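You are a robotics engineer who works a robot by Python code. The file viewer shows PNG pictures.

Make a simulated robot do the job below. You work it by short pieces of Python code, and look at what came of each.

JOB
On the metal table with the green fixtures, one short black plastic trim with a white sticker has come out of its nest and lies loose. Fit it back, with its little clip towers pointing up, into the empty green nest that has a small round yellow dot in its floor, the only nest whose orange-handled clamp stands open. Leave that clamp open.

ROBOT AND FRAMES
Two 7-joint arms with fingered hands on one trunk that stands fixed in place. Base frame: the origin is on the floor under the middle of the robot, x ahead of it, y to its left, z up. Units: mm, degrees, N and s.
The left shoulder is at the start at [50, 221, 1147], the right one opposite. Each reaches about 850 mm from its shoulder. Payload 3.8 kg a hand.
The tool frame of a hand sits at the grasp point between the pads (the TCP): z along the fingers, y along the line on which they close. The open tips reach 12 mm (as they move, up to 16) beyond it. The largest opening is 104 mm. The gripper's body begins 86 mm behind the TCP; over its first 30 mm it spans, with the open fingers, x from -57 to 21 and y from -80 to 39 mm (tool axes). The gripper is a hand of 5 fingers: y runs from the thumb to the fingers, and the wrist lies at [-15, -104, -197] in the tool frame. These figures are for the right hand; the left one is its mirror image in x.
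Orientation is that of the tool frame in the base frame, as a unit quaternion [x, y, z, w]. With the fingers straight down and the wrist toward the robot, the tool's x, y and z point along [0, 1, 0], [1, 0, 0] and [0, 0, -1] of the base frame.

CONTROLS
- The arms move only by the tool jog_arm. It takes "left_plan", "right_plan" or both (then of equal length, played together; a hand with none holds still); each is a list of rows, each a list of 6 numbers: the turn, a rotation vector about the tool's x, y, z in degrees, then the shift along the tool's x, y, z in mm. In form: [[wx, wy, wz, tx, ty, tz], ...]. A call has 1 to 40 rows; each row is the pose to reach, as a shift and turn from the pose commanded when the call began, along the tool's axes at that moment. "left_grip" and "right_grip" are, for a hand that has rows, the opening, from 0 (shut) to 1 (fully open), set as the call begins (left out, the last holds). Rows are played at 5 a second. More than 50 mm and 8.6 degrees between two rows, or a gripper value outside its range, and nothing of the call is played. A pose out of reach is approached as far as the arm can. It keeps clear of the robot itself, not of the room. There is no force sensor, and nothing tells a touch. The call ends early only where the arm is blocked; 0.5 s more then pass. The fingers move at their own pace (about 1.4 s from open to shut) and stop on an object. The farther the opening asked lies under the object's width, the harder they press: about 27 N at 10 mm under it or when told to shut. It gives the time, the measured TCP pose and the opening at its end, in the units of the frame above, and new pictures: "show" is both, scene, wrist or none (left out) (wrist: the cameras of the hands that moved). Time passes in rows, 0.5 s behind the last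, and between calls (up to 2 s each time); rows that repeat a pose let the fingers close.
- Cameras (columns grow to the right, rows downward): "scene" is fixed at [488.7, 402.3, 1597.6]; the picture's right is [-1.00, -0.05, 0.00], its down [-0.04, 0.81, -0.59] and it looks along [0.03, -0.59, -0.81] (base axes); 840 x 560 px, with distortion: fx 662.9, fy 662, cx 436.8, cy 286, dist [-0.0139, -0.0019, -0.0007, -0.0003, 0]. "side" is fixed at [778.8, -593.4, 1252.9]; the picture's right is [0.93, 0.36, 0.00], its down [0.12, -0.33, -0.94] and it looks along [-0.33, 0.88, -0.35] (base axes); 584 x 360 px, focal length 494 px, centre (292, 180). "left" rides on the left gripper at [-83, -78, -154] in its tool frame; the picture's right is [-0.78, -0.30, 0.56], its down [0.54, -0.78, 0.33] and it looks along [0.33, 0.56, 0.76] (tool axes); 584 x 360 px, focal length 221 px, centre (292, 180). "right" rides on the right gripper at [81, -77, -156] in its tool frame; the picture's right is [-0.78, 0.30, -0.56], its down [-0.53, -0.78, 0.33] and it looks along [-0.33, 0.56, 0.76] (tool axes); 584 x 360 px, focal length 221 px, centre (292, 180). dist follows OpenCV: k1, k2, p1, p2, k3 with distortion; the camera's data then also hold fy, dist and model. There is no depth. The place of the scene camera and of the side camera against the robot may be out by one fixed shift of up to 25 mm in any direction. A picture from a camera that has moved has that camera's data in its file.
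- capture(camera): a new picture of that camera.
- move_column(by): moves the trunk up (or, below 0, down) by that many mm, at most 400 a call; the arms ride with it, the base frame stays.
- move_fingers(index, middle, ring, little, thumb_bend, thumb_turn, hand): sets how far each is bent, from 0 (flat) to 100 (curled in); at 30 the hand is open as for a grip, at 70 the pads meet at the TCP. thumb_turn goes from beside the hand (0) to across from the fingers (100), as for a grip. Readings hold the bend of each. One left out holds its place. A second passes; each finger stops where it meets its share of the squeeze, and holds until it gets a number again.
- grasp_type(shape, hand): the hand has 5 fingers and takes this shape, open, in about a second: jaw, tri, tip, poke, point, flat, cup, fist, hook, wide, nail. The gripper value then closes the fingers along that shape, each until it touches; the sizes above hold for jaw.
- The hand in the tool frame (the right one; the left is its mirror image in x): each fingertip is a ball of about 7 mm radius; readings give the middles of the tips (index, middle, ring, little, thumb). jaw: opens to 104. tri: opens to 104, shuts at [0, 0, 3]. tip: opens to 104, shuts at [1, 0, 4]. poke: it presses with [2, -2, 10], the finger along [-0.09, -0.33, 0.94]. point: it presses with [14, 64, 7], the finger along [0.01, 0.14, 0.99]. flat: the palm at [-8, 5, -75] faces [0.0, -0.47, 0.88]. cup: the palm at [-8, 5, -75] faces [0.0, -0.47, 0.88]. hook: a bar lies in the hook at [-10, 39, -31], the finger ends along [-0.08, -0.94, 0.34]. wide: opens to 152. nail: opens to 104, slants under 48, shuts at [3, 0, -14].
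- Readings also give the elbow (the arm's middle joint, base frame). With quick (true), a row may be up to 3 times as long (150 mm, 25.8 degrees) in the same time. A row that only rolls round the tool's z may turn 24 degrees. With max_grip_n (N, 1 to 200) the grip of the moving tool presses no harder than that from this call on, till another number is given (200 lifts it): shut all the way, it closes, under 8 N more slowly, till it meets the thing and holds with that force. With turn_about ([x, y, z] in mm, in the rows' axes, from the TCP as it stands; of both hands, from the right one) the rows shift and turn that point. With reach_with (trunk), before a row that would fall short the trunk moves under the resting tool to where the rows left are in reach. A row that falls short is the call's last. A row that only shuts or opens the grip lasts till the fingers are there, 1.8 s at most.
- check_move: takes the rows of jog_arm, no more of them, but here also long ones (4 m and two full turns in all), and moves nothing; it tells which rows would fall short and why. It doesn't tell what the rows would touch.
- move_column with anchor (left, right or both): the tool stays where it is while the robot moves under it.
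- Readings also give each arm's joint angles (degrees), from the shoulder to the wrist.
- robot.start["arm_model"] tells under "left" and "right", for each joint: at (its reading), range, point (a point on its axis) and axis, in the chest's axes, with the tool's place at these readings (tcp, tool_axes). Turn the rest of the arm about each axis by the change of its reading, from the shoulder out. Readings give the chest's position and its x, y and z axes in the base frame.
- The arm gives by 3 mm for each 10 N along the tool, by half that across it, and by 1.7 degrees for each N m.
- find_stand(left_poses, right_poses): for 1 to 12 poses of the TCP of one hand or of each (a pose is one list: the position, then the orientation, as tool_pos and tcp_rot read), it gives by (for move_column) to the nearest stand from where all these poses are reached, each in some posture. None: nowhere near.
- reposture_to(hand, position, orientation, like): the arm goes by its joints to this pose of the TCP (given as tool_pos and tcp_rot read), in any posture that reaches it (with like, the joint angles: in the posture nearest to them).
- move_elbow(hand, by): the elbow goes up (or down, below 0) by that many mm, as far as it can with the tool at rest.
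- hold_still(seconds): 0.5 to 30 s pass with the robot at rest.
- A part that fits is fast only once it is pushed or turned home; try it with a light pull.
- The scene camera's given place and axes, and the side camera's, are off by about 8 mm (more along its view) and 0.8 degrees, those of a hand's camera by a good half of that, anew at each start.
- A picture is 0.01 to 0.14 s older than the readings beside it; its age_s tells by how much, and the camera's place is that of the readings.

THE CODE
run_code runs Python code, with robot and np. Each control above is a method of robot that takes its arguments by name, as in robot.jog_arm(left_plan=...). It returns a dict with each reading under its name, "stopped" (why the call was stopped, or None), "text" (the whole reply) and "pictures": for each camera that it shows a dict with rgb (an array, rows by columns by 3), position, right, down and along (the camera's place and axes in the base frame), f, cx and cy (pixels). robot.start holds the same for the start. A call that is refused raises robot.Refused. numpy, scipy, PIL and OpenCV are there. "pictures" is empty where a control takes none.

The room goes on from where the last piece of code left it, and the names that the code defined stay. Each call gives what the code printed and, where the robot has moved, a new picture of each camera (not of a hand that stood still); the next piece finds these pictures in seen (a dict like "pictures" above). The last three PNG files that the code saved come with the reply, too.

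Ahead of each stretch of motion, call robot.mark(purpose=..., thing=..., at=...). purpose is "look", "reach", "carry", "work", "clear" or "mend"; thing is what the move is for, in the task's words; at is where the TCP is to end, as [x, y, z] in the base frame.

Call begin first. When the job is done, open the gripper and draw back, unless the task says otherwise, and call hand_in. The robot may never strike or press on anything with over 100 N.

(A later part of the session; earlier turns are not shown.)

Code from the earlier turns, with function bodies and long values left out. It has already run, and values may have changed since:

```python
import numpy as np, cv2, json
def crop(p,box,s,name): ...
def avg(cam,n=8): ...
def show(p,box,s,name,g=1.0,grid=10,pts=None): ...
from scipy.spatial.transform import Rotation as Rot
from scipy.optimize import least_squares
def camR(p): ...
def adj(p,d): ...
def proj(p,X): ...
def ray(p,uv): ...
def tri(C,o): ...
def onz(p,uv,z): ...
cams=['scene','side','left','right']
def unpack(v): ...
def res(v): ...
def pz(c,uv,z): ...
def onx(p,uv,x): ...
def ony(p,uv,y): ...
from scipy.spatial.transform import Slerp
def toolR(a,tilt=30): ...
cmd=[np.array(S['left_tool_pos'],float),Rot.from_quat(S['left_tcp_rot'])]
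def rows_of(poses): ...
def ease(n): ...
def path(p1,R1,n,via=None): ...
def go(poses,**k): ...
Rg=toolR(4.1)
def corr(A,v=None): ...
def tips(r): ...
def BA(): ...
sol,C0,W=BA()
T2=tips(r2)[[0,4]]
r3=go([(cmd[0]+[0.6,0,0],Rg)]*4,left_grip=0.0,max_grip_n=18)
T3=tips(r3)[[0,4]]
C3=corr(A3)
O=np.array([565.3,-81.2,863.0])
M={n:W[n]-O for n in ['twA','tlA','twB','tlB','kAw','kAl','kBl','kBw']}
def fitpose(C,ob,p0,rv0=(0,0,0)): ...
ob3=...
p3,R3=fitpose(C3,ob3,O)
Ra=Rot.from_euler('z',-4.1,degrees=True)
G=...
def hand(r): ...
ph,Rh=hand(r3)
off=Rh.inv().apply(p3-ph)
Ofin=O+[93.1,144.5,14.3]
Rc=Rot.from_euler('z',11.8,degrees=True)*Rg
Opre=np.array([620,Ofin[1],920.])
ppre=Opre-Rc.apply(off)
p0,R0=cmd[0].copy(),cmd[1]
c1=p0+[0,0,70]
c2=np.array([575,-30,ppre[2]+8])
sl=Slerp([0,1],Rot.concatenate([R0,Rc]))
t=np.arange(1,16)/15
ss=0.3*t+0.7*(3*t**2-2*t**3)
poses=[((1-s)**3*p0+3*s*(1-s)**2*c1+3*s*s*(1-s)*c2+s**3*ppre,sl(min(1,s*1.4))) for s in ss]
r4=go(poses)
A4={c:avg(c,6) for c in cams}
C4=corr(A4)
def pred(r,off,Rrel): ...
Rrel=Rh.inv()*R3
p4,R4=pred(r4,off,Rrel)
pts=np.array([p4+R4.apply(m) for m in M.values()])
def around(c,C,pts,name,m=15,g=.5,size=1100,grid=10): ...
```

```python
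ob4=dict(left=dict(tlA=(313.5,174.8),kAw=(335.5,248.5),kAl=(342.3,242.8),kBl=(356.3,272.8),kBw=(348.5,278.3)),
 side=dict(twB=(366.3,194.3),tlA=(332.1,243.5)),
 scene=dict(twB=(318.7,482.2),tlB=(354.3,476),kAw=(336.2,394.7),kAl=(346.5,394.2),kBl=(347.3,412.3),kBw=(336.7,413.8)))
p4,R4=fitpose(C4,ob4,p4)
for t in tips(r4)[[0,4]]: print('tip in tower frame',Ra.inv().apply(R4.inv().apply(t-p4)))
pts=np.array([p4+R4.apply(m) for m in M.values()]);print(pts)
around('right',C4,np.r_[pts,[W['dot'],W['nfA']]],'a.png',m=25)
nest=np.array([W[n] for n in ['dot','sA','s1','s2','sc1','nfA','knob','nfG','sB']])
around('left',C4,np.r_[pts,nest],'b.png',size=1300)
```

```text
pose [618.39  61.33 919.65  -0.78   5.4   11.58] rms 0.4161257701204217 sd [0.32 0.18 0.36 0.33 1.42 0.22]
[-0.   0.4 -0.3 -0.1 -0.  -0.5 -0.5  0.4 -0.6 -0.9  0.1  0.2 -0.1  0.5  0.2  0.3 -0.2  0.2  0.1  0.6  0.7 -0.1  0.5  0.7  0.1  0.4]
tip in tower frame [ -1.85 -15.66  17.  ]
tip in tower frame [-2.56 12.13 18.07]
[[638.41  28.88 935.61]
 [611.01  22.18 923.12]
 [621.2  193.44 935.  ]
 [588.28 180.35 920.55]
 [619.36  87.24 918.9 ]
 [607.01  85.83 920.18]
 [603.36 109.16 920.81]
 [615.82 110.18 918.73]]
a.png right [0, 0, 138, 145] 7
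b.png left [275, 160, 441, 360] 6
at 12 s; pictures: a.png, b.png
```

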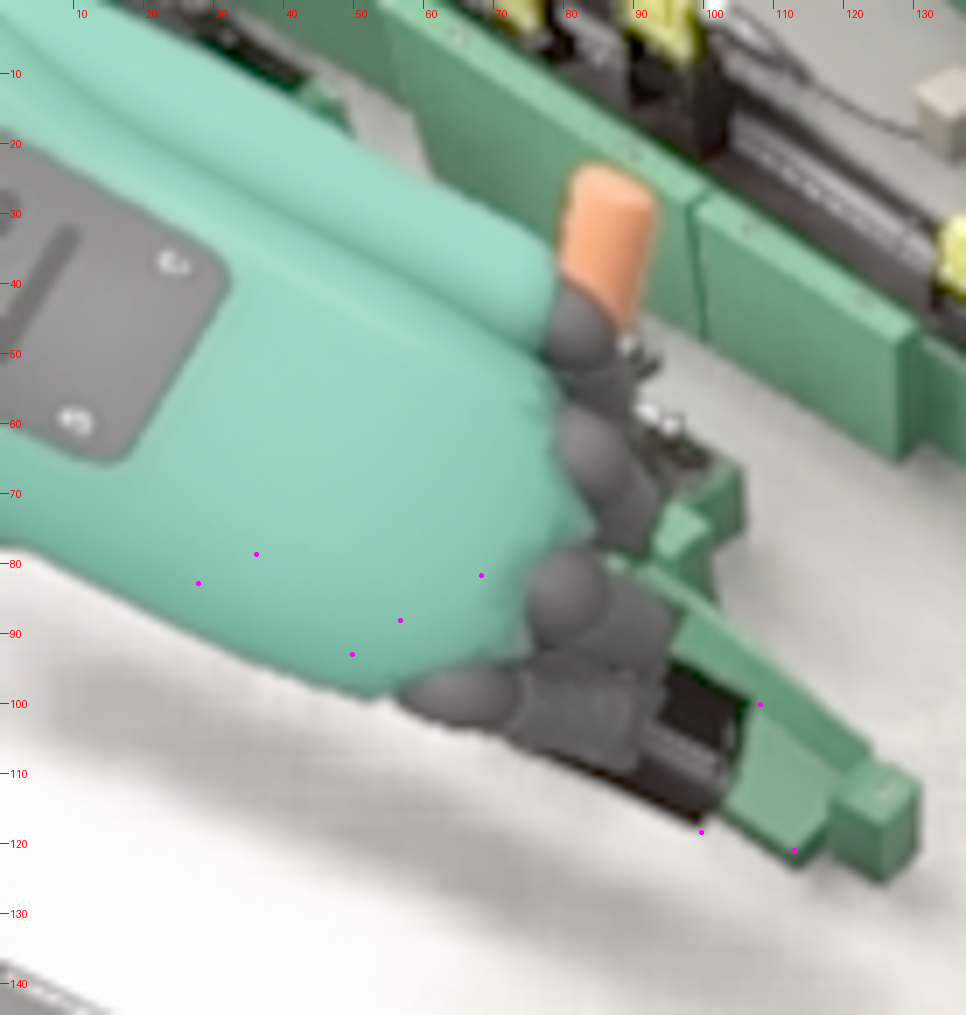

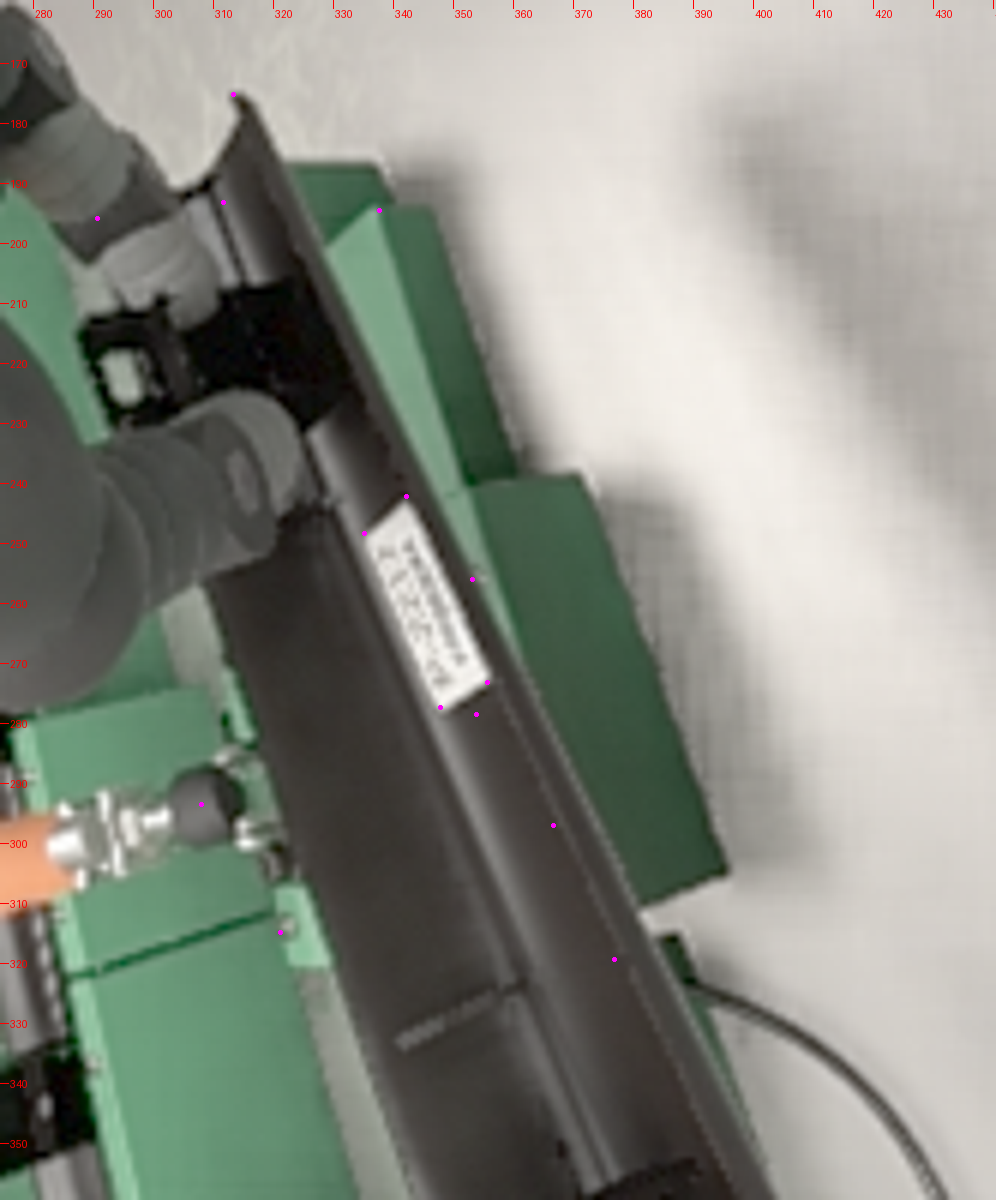

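```python
def target(p,R,Od,Rd):
    dR=Rd*R.inv()
    return np.array(Od)+dR.apply(cmd[0]-p),dR*cmd[1]
pt,Rt=target(p4,R4,[630,Ofin[1],901],Rot.from_rotvec(np.radians([0,1.2,0])))
print(pt,Rt.as_matrix())
ph,Rh=hand(r4);off=Rh.inv().apply(p4-ph);Rrel=Rh.inv()*R4
r5=go(path(pt,Rt,6))
A5={c:avg(c,6) for c in cams};C5=corr(A5)
p5,R5=pred(r5,off,Rrel);pts=np.array([p5+R5.apply(m) for m in M.values()]);print(p5,np.degrees(R5.as_rotvec()))
around('left',C5,pts,'a.png',size=1300);around('side',C5,pts,'b.png');around('scene',C5,pts,'c.png',size=1300)
```

```text
[629.4   60.08 922.95] [[ 0.82 -0.07  0.56]
 [-0.06 -1.   -0.03]
 [ 0.56 -0.01 -0.83]]
stopped None t 13.7 pos [630.0, 61.8, 923.1] cmd [629.4   60.08 922.95] rot err [-0.27  0.12  0.34] open 13.1
[[-3.0, 12.5, 4.2], [8.8, -3.5, -57.7], [24.5, -5.1, -64.5], [37.5, -5.5, -69.6], [-3.1, -15.3, 3.3]] [62.2, 30.6, -46.7, 87.0, 71.6, -61.9, -67.8] [274.1, 352.6, 1013.1] [11.6, -0.1, 1152.3]
[631.58  64.71 900.69] [-0.49  1.32  0.37]
a.png left [275, 162, 439, 360] 6
b.png side [321, 191, 402, 270] 13
c.png scene [270, 335, 361, 502] 7
at 14 s; pictures: scene, left, side, a.png, b.png, c.png
```

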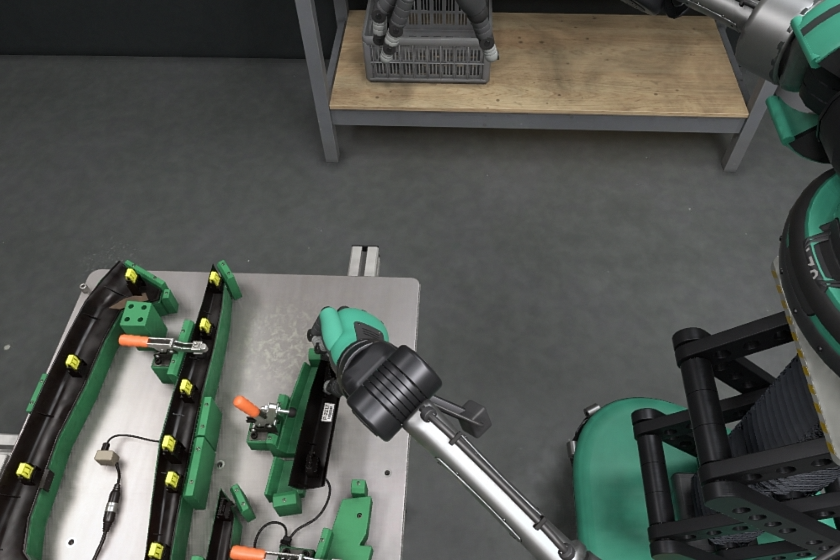

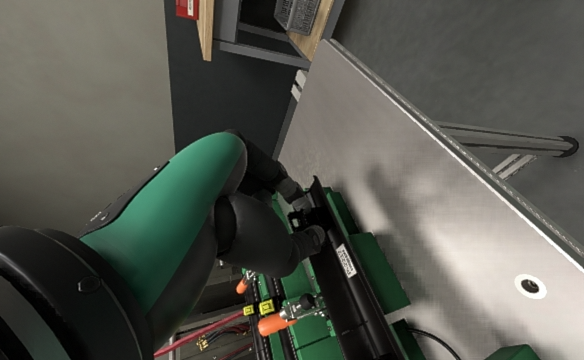

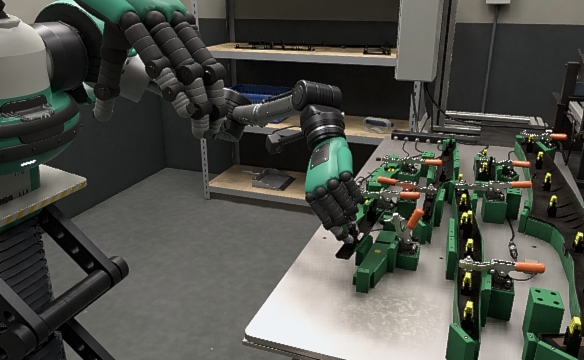

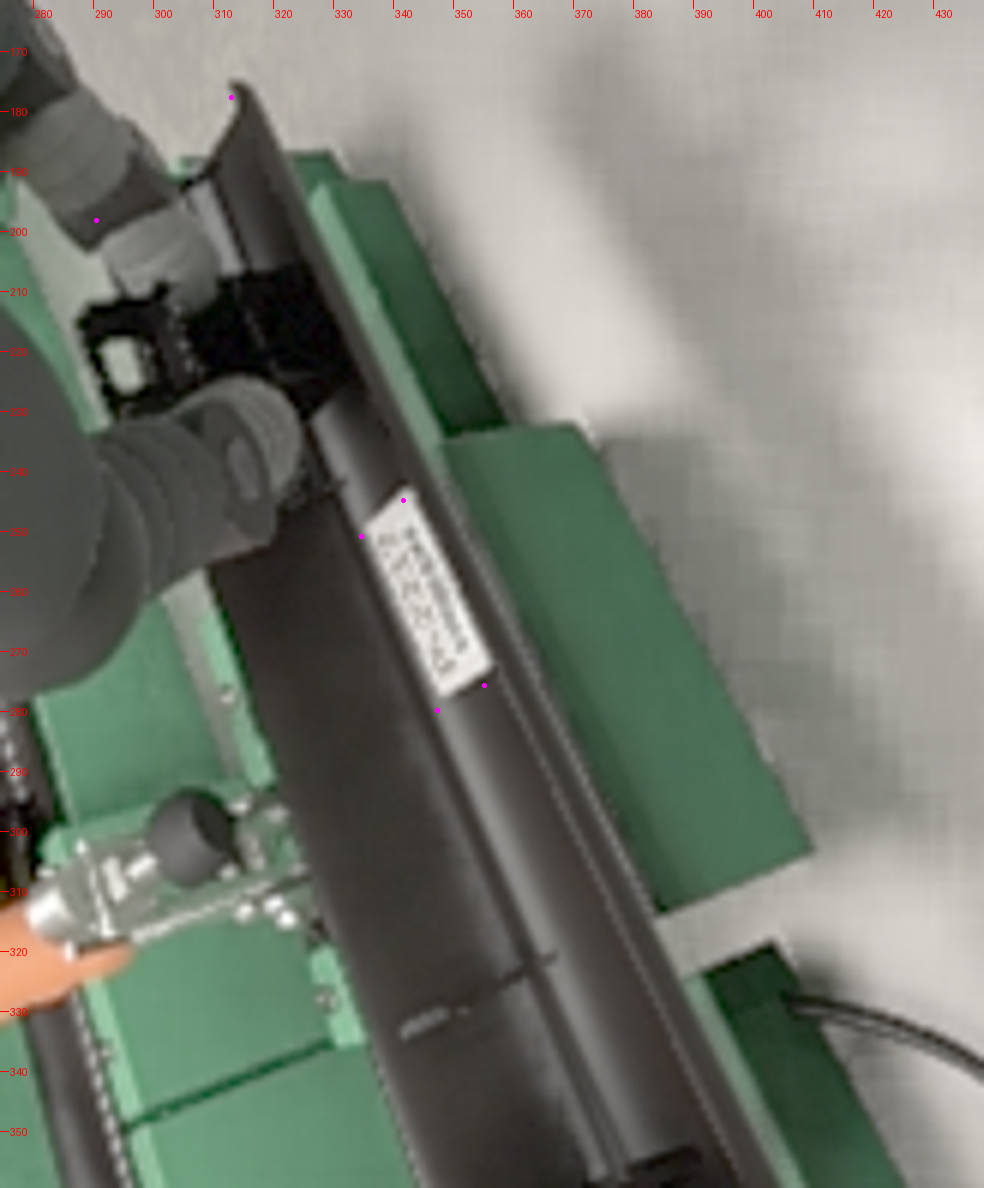

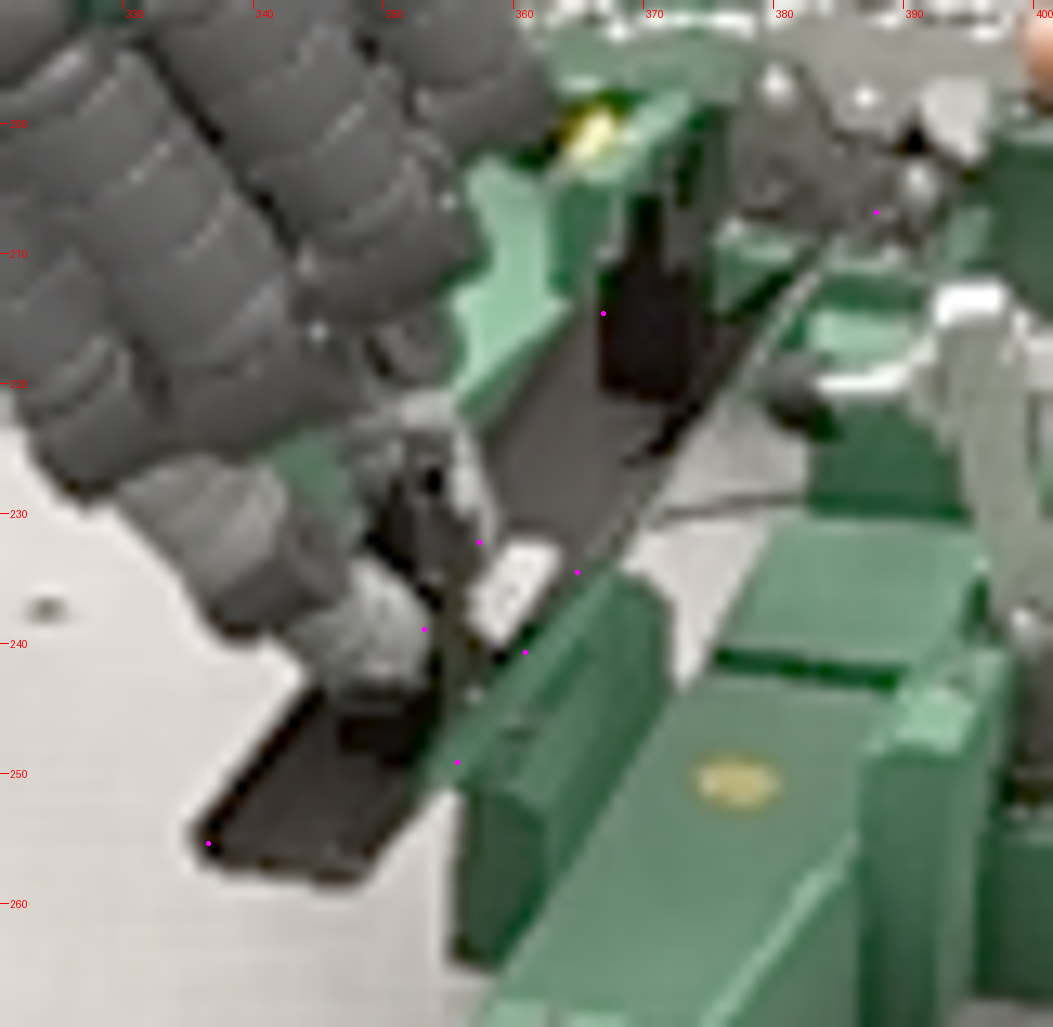

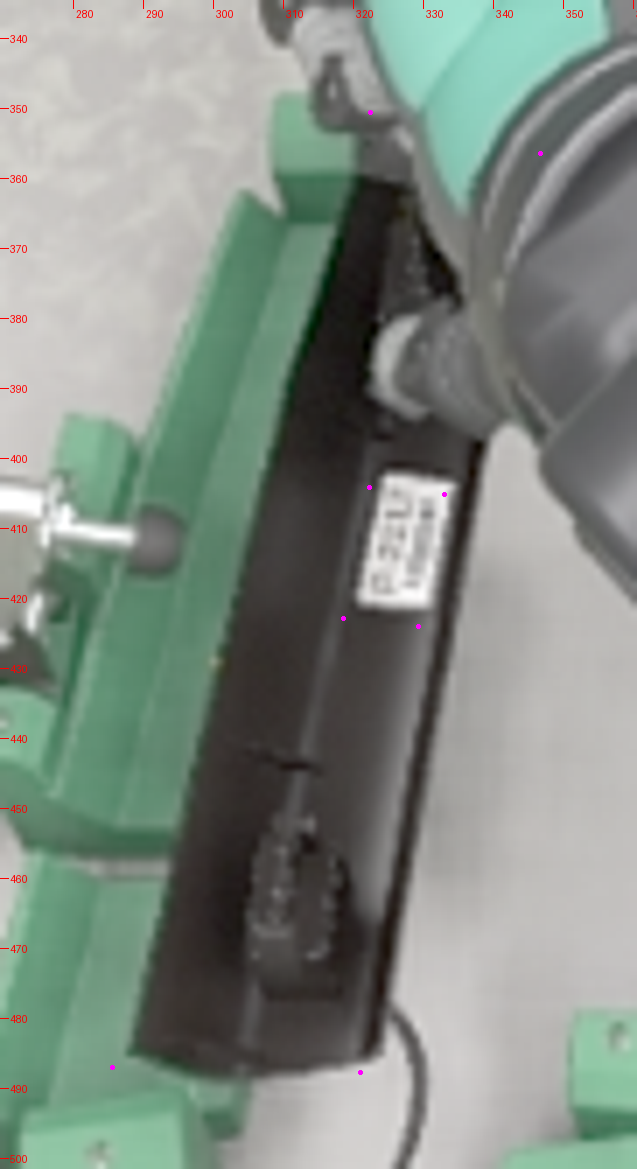

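```python
ob5=dict(left=dict(tlA=(313.2,174.7),kAw=(335,249.3),kAl=(342.5,242.5),kBl=(356.8,272.3),kBw=(348.3,278.2)),
 side=dict(tlA=(334.9,254.5),kBw=(363.6,232.7),kAw=(359.3,240.1)),
 scene=dict(twB=(287.8,484.9),tlB=(324.1,485.4),kAw=(324.2,402.1),kAl=(334.6,403.6),kBl=(330.9,421.5),kBw=(320.5,420.8)))
p5,R5=fitpose(C5,ob5,p5)
p5b,R5b=fitpose(C5,{k:ob5[k] for k in['side','scene']},p5)
pts=np.array([p5+R5.apply(m) for m in M.values()]);print(pts)
print('knob seen by hand cam',proj(C5['left'],W['knob']),(306.3,301),'sc1',proj(C5['left'],W['sc1']),(328.8,328.2),'sc2',proj(C5['left'],W['sc2']),(312.2,277.3))
print(Ofin)
```

```text
pose [629.3   63.54 901.28  -0.15   0.53   0.55] rms 0.7432004430024592 sd [0.31 0.23 0.37 0.59 1.86 0.29]
[ 0.1  0.5 -0.5 -0.9 -0.7 -0.4 -1.6  0.7 -1.1 -0.8 -0.1  0.9 -0.3  1.3 -0.   0.2  0.4  0.6 -0.6  0.9  0.2  0.9  0.4  0.5  0.6  1.3  0.2  0.8]
pose [629.66  63.29 902.74   0.22   2.46   0.96] rms 0.29526024188747857 sd [0.33 0.38 0.49 0.66 2.18 0.32]
[ 0.3  0.  -0.3  0.5  0.1 -0.6  0.2 -0.  -0.5 -0.2 -0.1  0.2  0.1 -0.5  0.3  0.3  0.1  0.1]
[[641.34  27.82 918.25]
 [614.34  26.51 903.4 ]
 [655.9  192.63 919.28]
 [622.45 186.11 901.89]
 [635.26  88.79 901.11]
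 [622.79  89.76 901.32]
 [623.62 113.35 902.08]
 [636.18 111.97 901.07]]
knob seen by hand cam [303.66 300.5 ] (306.3, 301) sc1 [325.87 329.09] (328.8, 328.2) sc2 [310.77 277.63] (312.2, 277.3)
[658.4  63.3 877.3]
at 14 s; pictures: none, as the robot has not moved
```

```python
p5=np.array([629.5,63.4,901.9]);R5=Rot.from_rotvec(np.radians([0,1.2,0.7]))
Rd=Rot.from_rotvec(np.radians([0,1.2,0]))
way=[(631.5,63.0,900),(635.5,62.5,898.8),(641,62.3,898.2),(647,62.5,897.2),(652.5,62.9,895.6),(656.3,63.2,893.3),(658,63.3,890.8),(658.4,63.3,888.5)]
poses=[target(p5,R5,w,Rot.from_rotvec(np.radians([0,1.2,0.7*max(0,1-(i+1)/4)]))) for i,w in enumerate(way)]
r6=go(poses)
A6={c:avg(c,6) for c in cams};C6=corr(A6)
p6,R6=np.array(way[-1]),Rd;pts=np.array([p6+R6.apply(m) for m in M.values()])
around('left',C6,pts,'a.png',size=1300);around('side',C6,pts,'b.png');around('scene',C6,pts,'c.png',size=1300,m=22)
```

```text
stopped None t 15.6 pos [656.2, 59.6, 910.5] cmd [658.26  59.98 909.55] rot err [-0.07  0.12  0.02] open 12.9
[[-3.0, 12.5, 4.2], [8.8, -3.5, -57.7], [25.7, -4.4, -65.3], [37.3, -6.8, -71.0], [-3.1, -15.3, 3.3]] [64.5, 26.1, -47.0, 76.9, 73.4, -61.2, -74.8] [288.1, 330.1, 1015.2] [11.5, 0.0, 1152.3]
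a.png left [274, 161, 441, 360] 6
b.png side [339, 200, 418, 281] 13
c.png scene [240, 331, 348, 510] 7
at 16 s; pictures: scene, left, side, a.png, b.png, c.png
```

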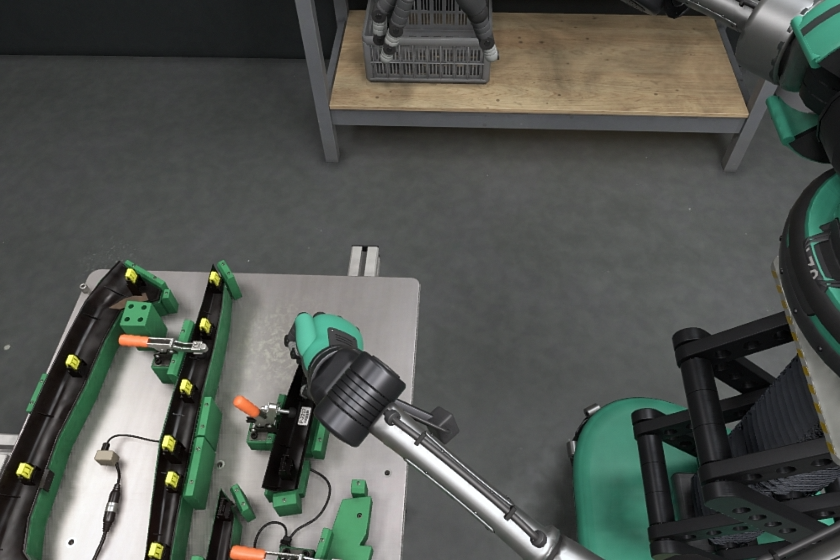

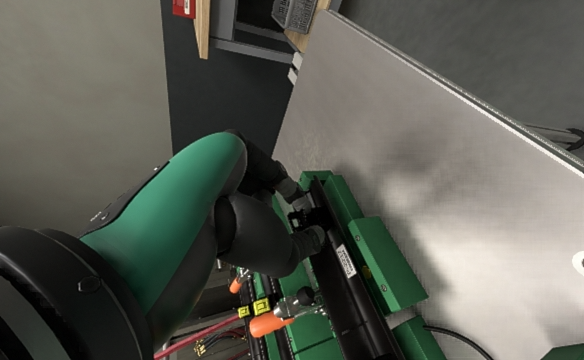

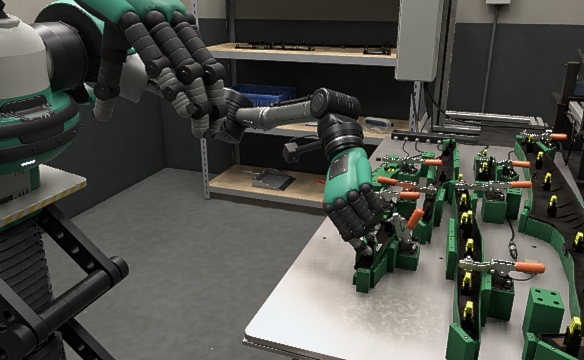

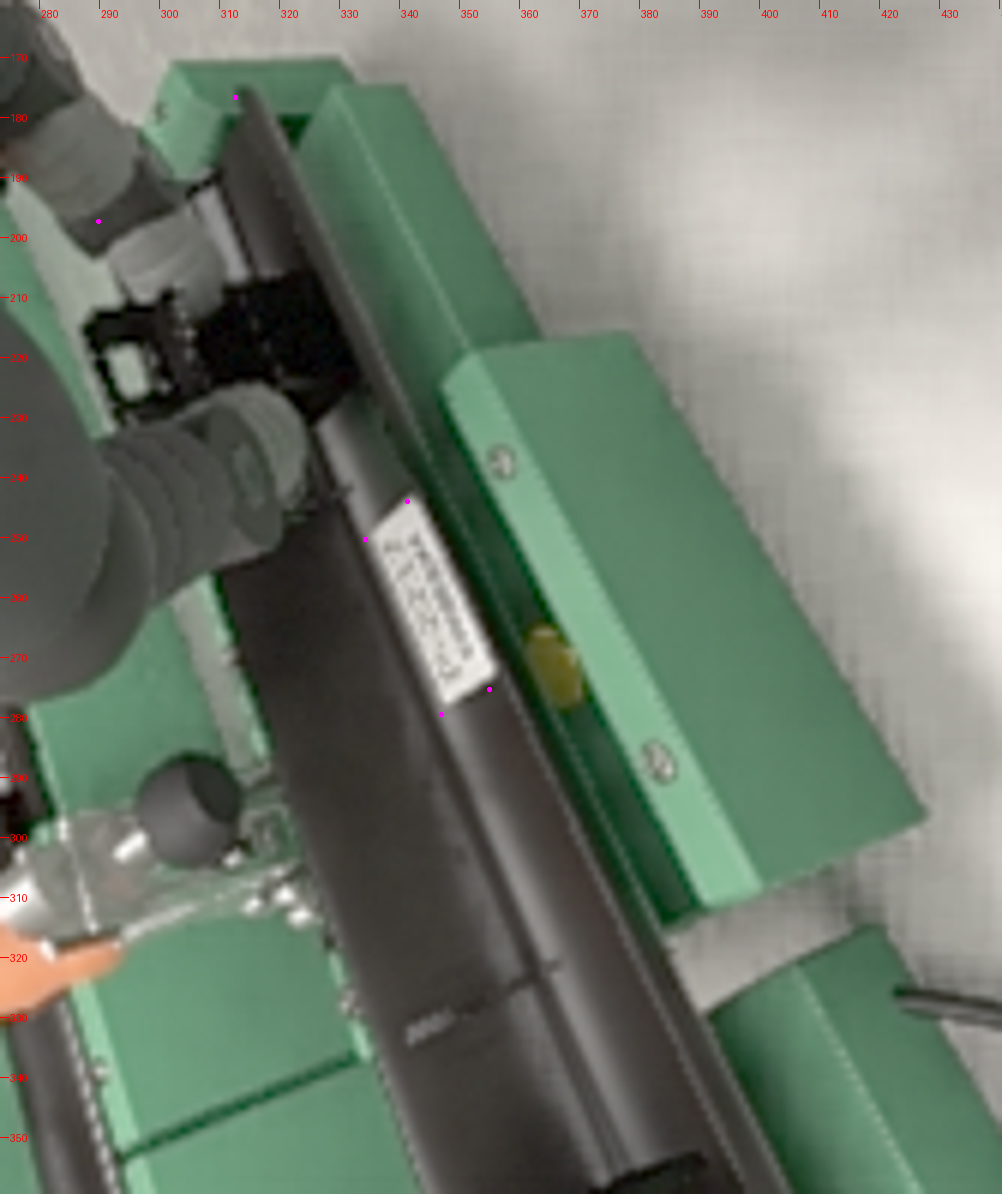

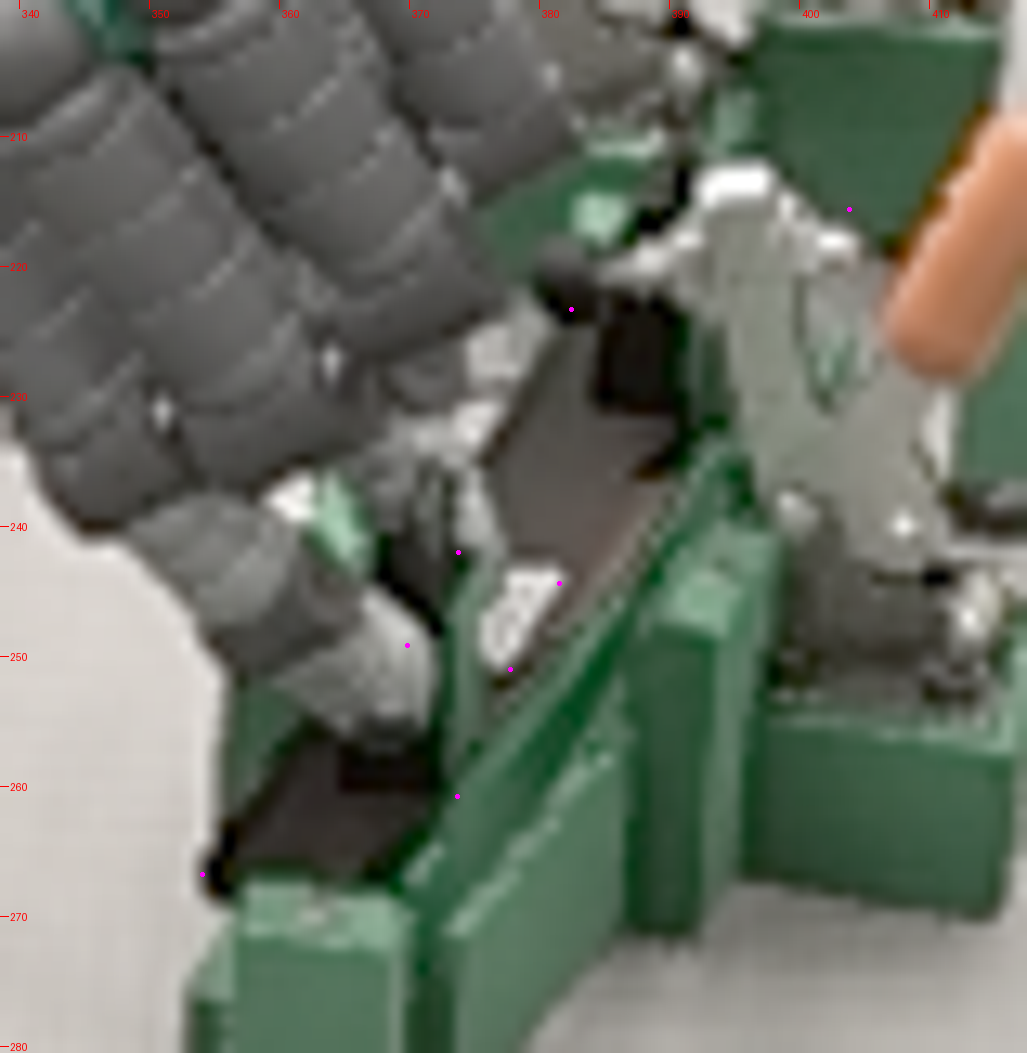

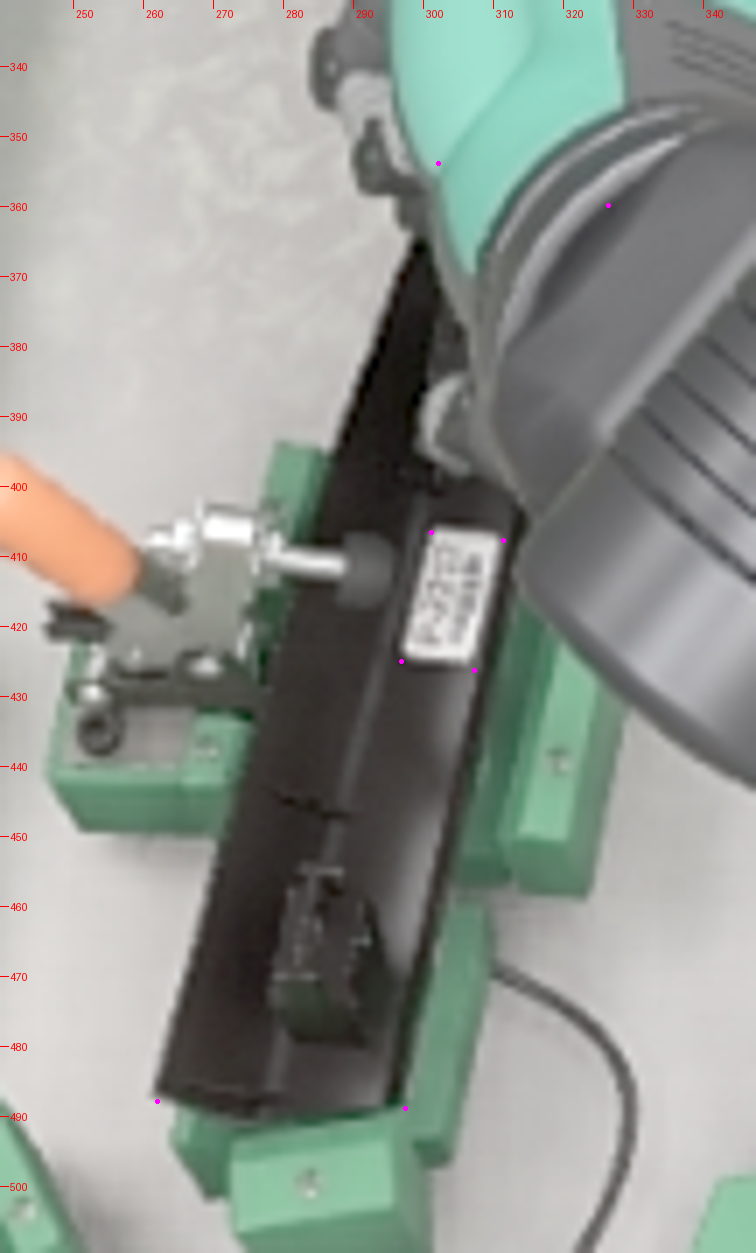

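```python
r7=go(path(cmd[0]+[-0.3,0.3,-12.0],cmd[1],5))
A7={c:avg(c,6) for c in cams};C7=corr(A7)
p7,R7=Ofin,Rot.identity();pts=np.array([p7+R7.apply(m) for m in M.values()])
around('left',C7,pts,'a.png',size=1300);around('side',C7,pts,'b.png');around('scene',C7,pts,'c.png',size=1300,m=22)
```

```text
stopped None t 16.9 pos [656.3, 59.6, 899.0] cmd [657.96  60.28 897.55] rot err [-0.11  0.01  0.13] open 12.9
[[-3.0, 12.5, 4.2], [8.8, -3.5, -57.7], [25.7, -4.4, -65.3], [37.3, -6.8, -71.0], [-3.1, -15.3, 3.3]] [63.3, 26.1, -47.1, 76.7, 73.2, -60.1, -75.5] [285.3, 329.1, 1007.6] [11.1, 0.0, 1152.4]
a.png left [275, 160, 442, 360] 6
b.png side [338, 206, 418, 288] 13
c.png scene [242, 336, 349, 514] 7
at 17 s; pictures: scene, left, side, a.png, b.png, c.png
```

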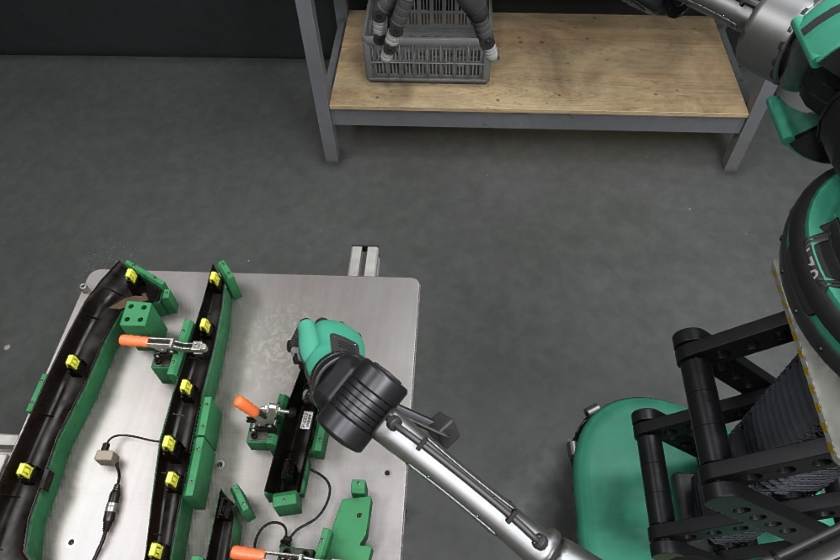

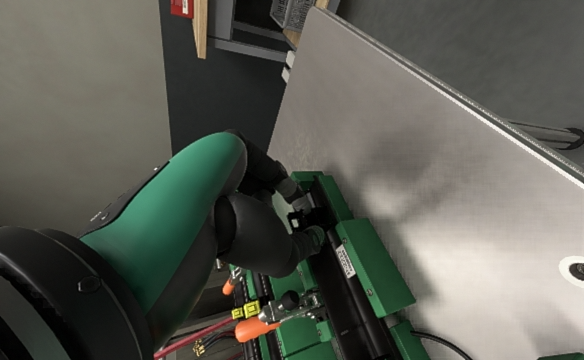

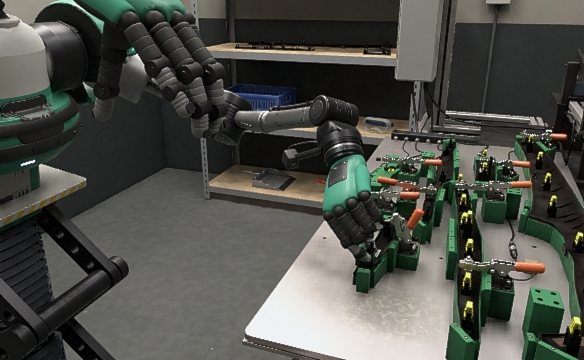

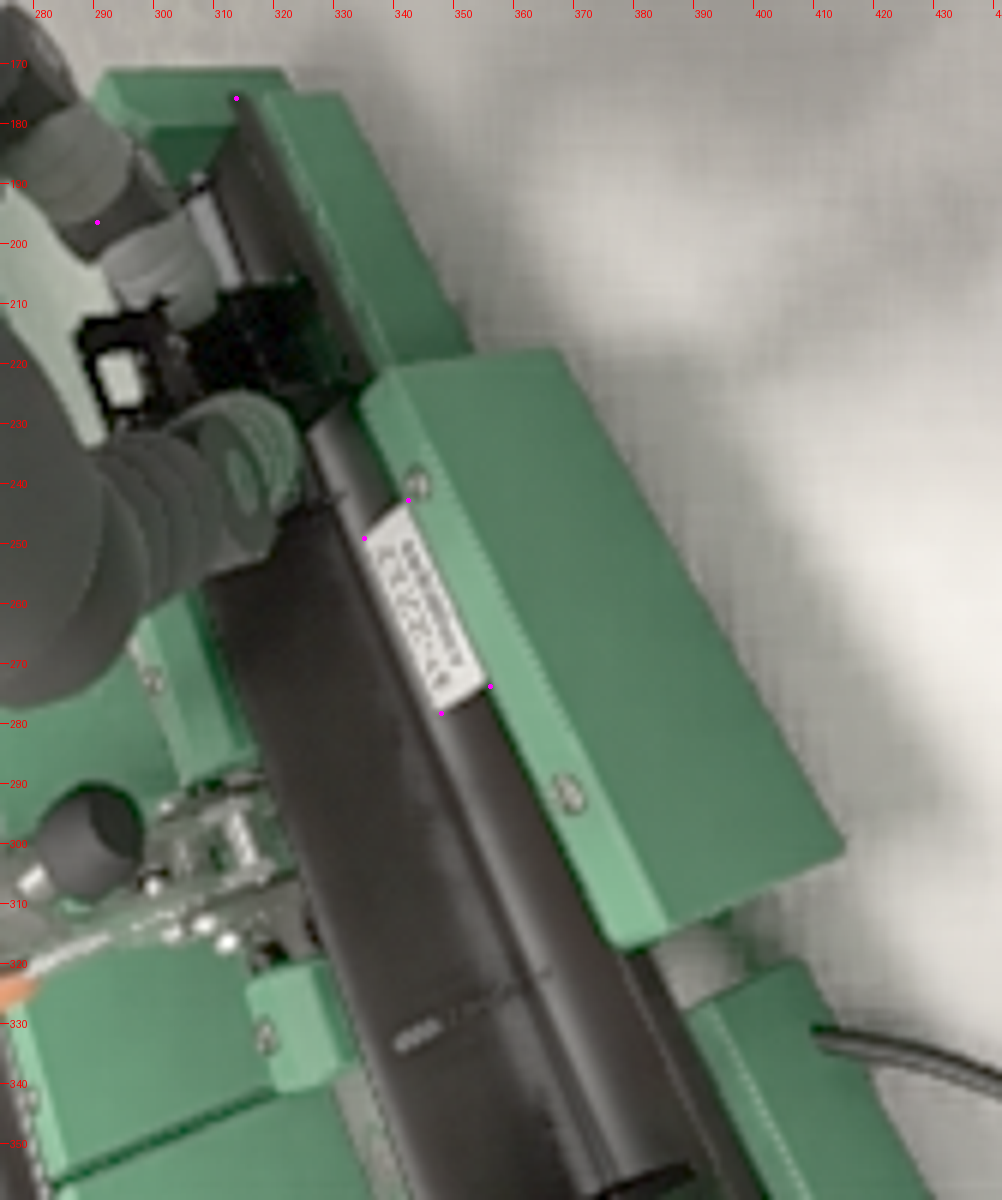

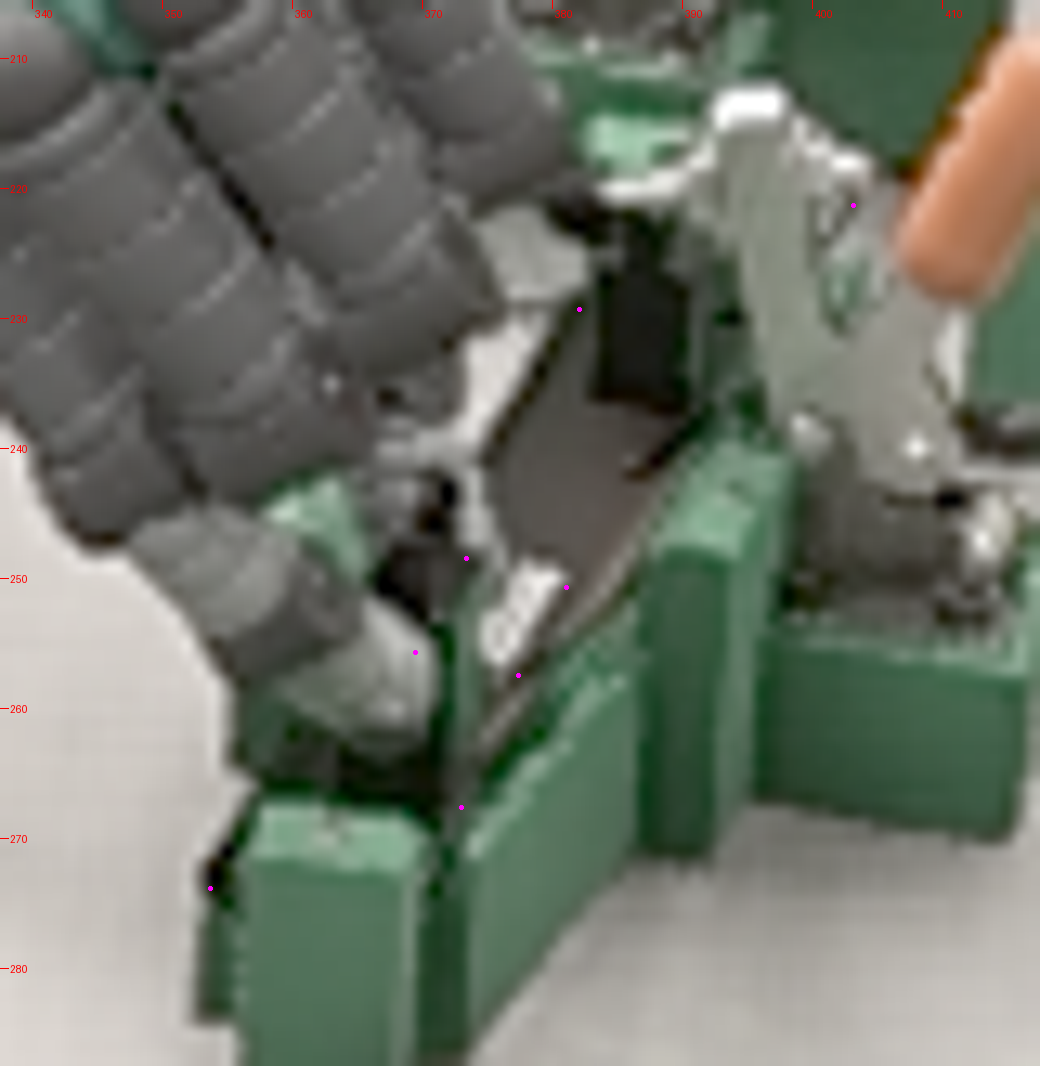

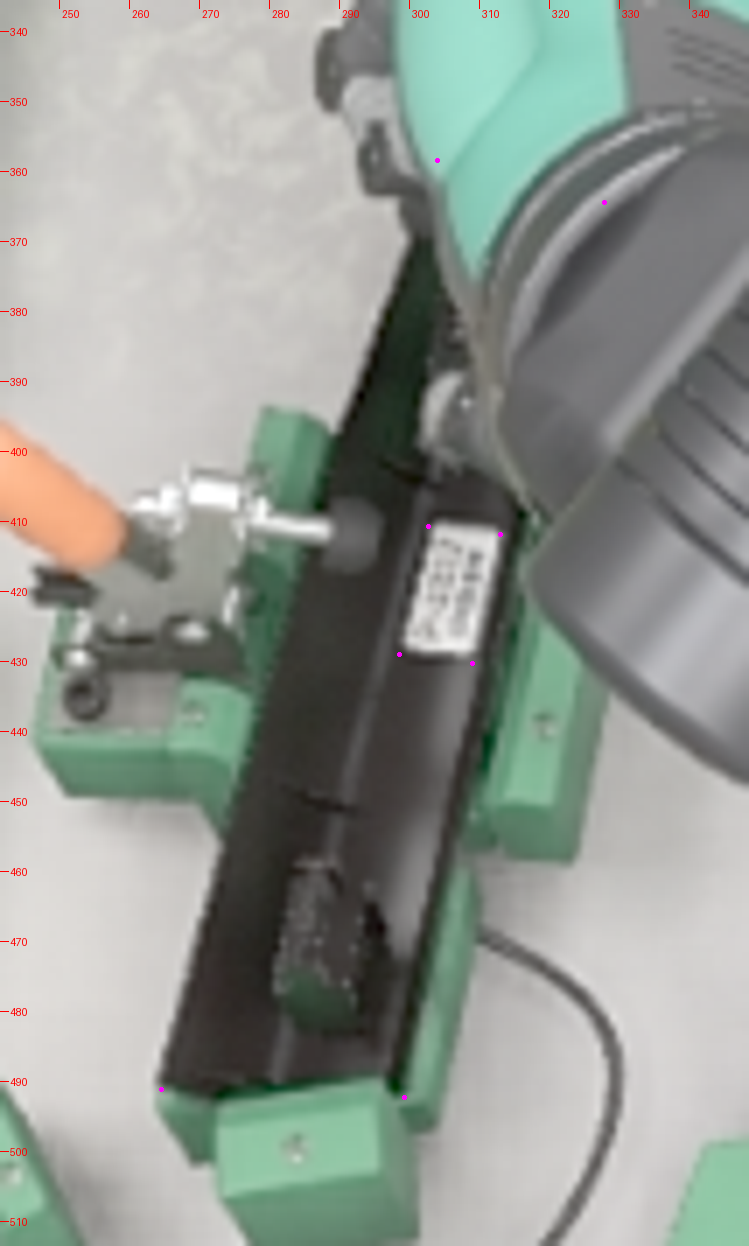

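```python
r8=go([(cmd[0]+[0,0,-1.2],cmd[1])])
robot.mark(purpose='clear',thing='short black plastic trim seated in its nest',at=[560,70,1030])
p0,R0=cmd[0].copy(),cmd[1];zt=R0.apply([0,0,1])
poses=[(p0,R0)]*3+[(p0-zt*d+np.array([0,0,d*.25]),R0) for d in (3,10,22,38,56)]
r9=go(poses,left_grip=0.29)
r10=go(path([545,80,1035],R0,6),left_grip=1.0)
A9={c:avg(c,6) for c in cams};C9=corr(A9)
around('left',C9,pts,'a.png',size=1300,m=25);around('side',C9,pts,'b.png');around('scene',C9,pts,'c.png',size=1300,m=22)
```

```text
stopped None t 17.2 pos [656.4, 59.6, 898.8] cmd [657.96  60.28 896.35] rot err [-0.11  0.01  0.13] open 12.6
[[-3.0, 10.7, 4.3], [8.8, -3.5, -57.7], [25.7, -4.4, -65.3], [37.3, -6.8, -71.0], [-3.1, -15.3, 3.3]] [63.3, 26.1, -47.1, 76.6, 73.2, -60.1, -75.6] [285.3, 329.1, 1007.6] [11.0, -0.1, 1152.4]
stopped None t 20.1 pos [624.8, 61.1, 956.5] cmd [626.54  62.38 956.66] rot err [0.   0.01 0.17] open 30.3
[[0.4, 21.9, 4.6], [8.9, -4.4, -48.1], [24.9, -7.4, -54.2], [36.8, -8.6, -61.6], [-0.8, -23.3, 3.0]] [65.5, 31.1, -46.4, 88.0, 73.5, -65.0, -66.6] [282.3, 354.4, 1022.9] [10.8, 0.0, 1153.2]
stopped None t 21.8 pos [543.4, 79.2, 1035.4] cmd [ 545.   80. 1035.] rot err [0.   0.01 0.17] open 99.6
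[[0.7, 58.6, 2.3], [8.9, -4.4, -48.1], [24.9, -7.4, -54.2], [36.8, -8.6, -61.6], [0.0, -59.4, 0.7]] [65.9, 41.1, -40.5, 109.1, 77.1, -73.5, -53.0] [262.8, 397.6, 1042.1] [11.1, 0.0, 1153.1]
a.png left [317, 190, 448, 360] 7
b.png side [338, 206, 418, 288] 13
c.png scene [242, 336, 349, 514] 7
at 22 s; pictures: scene, left, side, a.png, b.png, c.png
```

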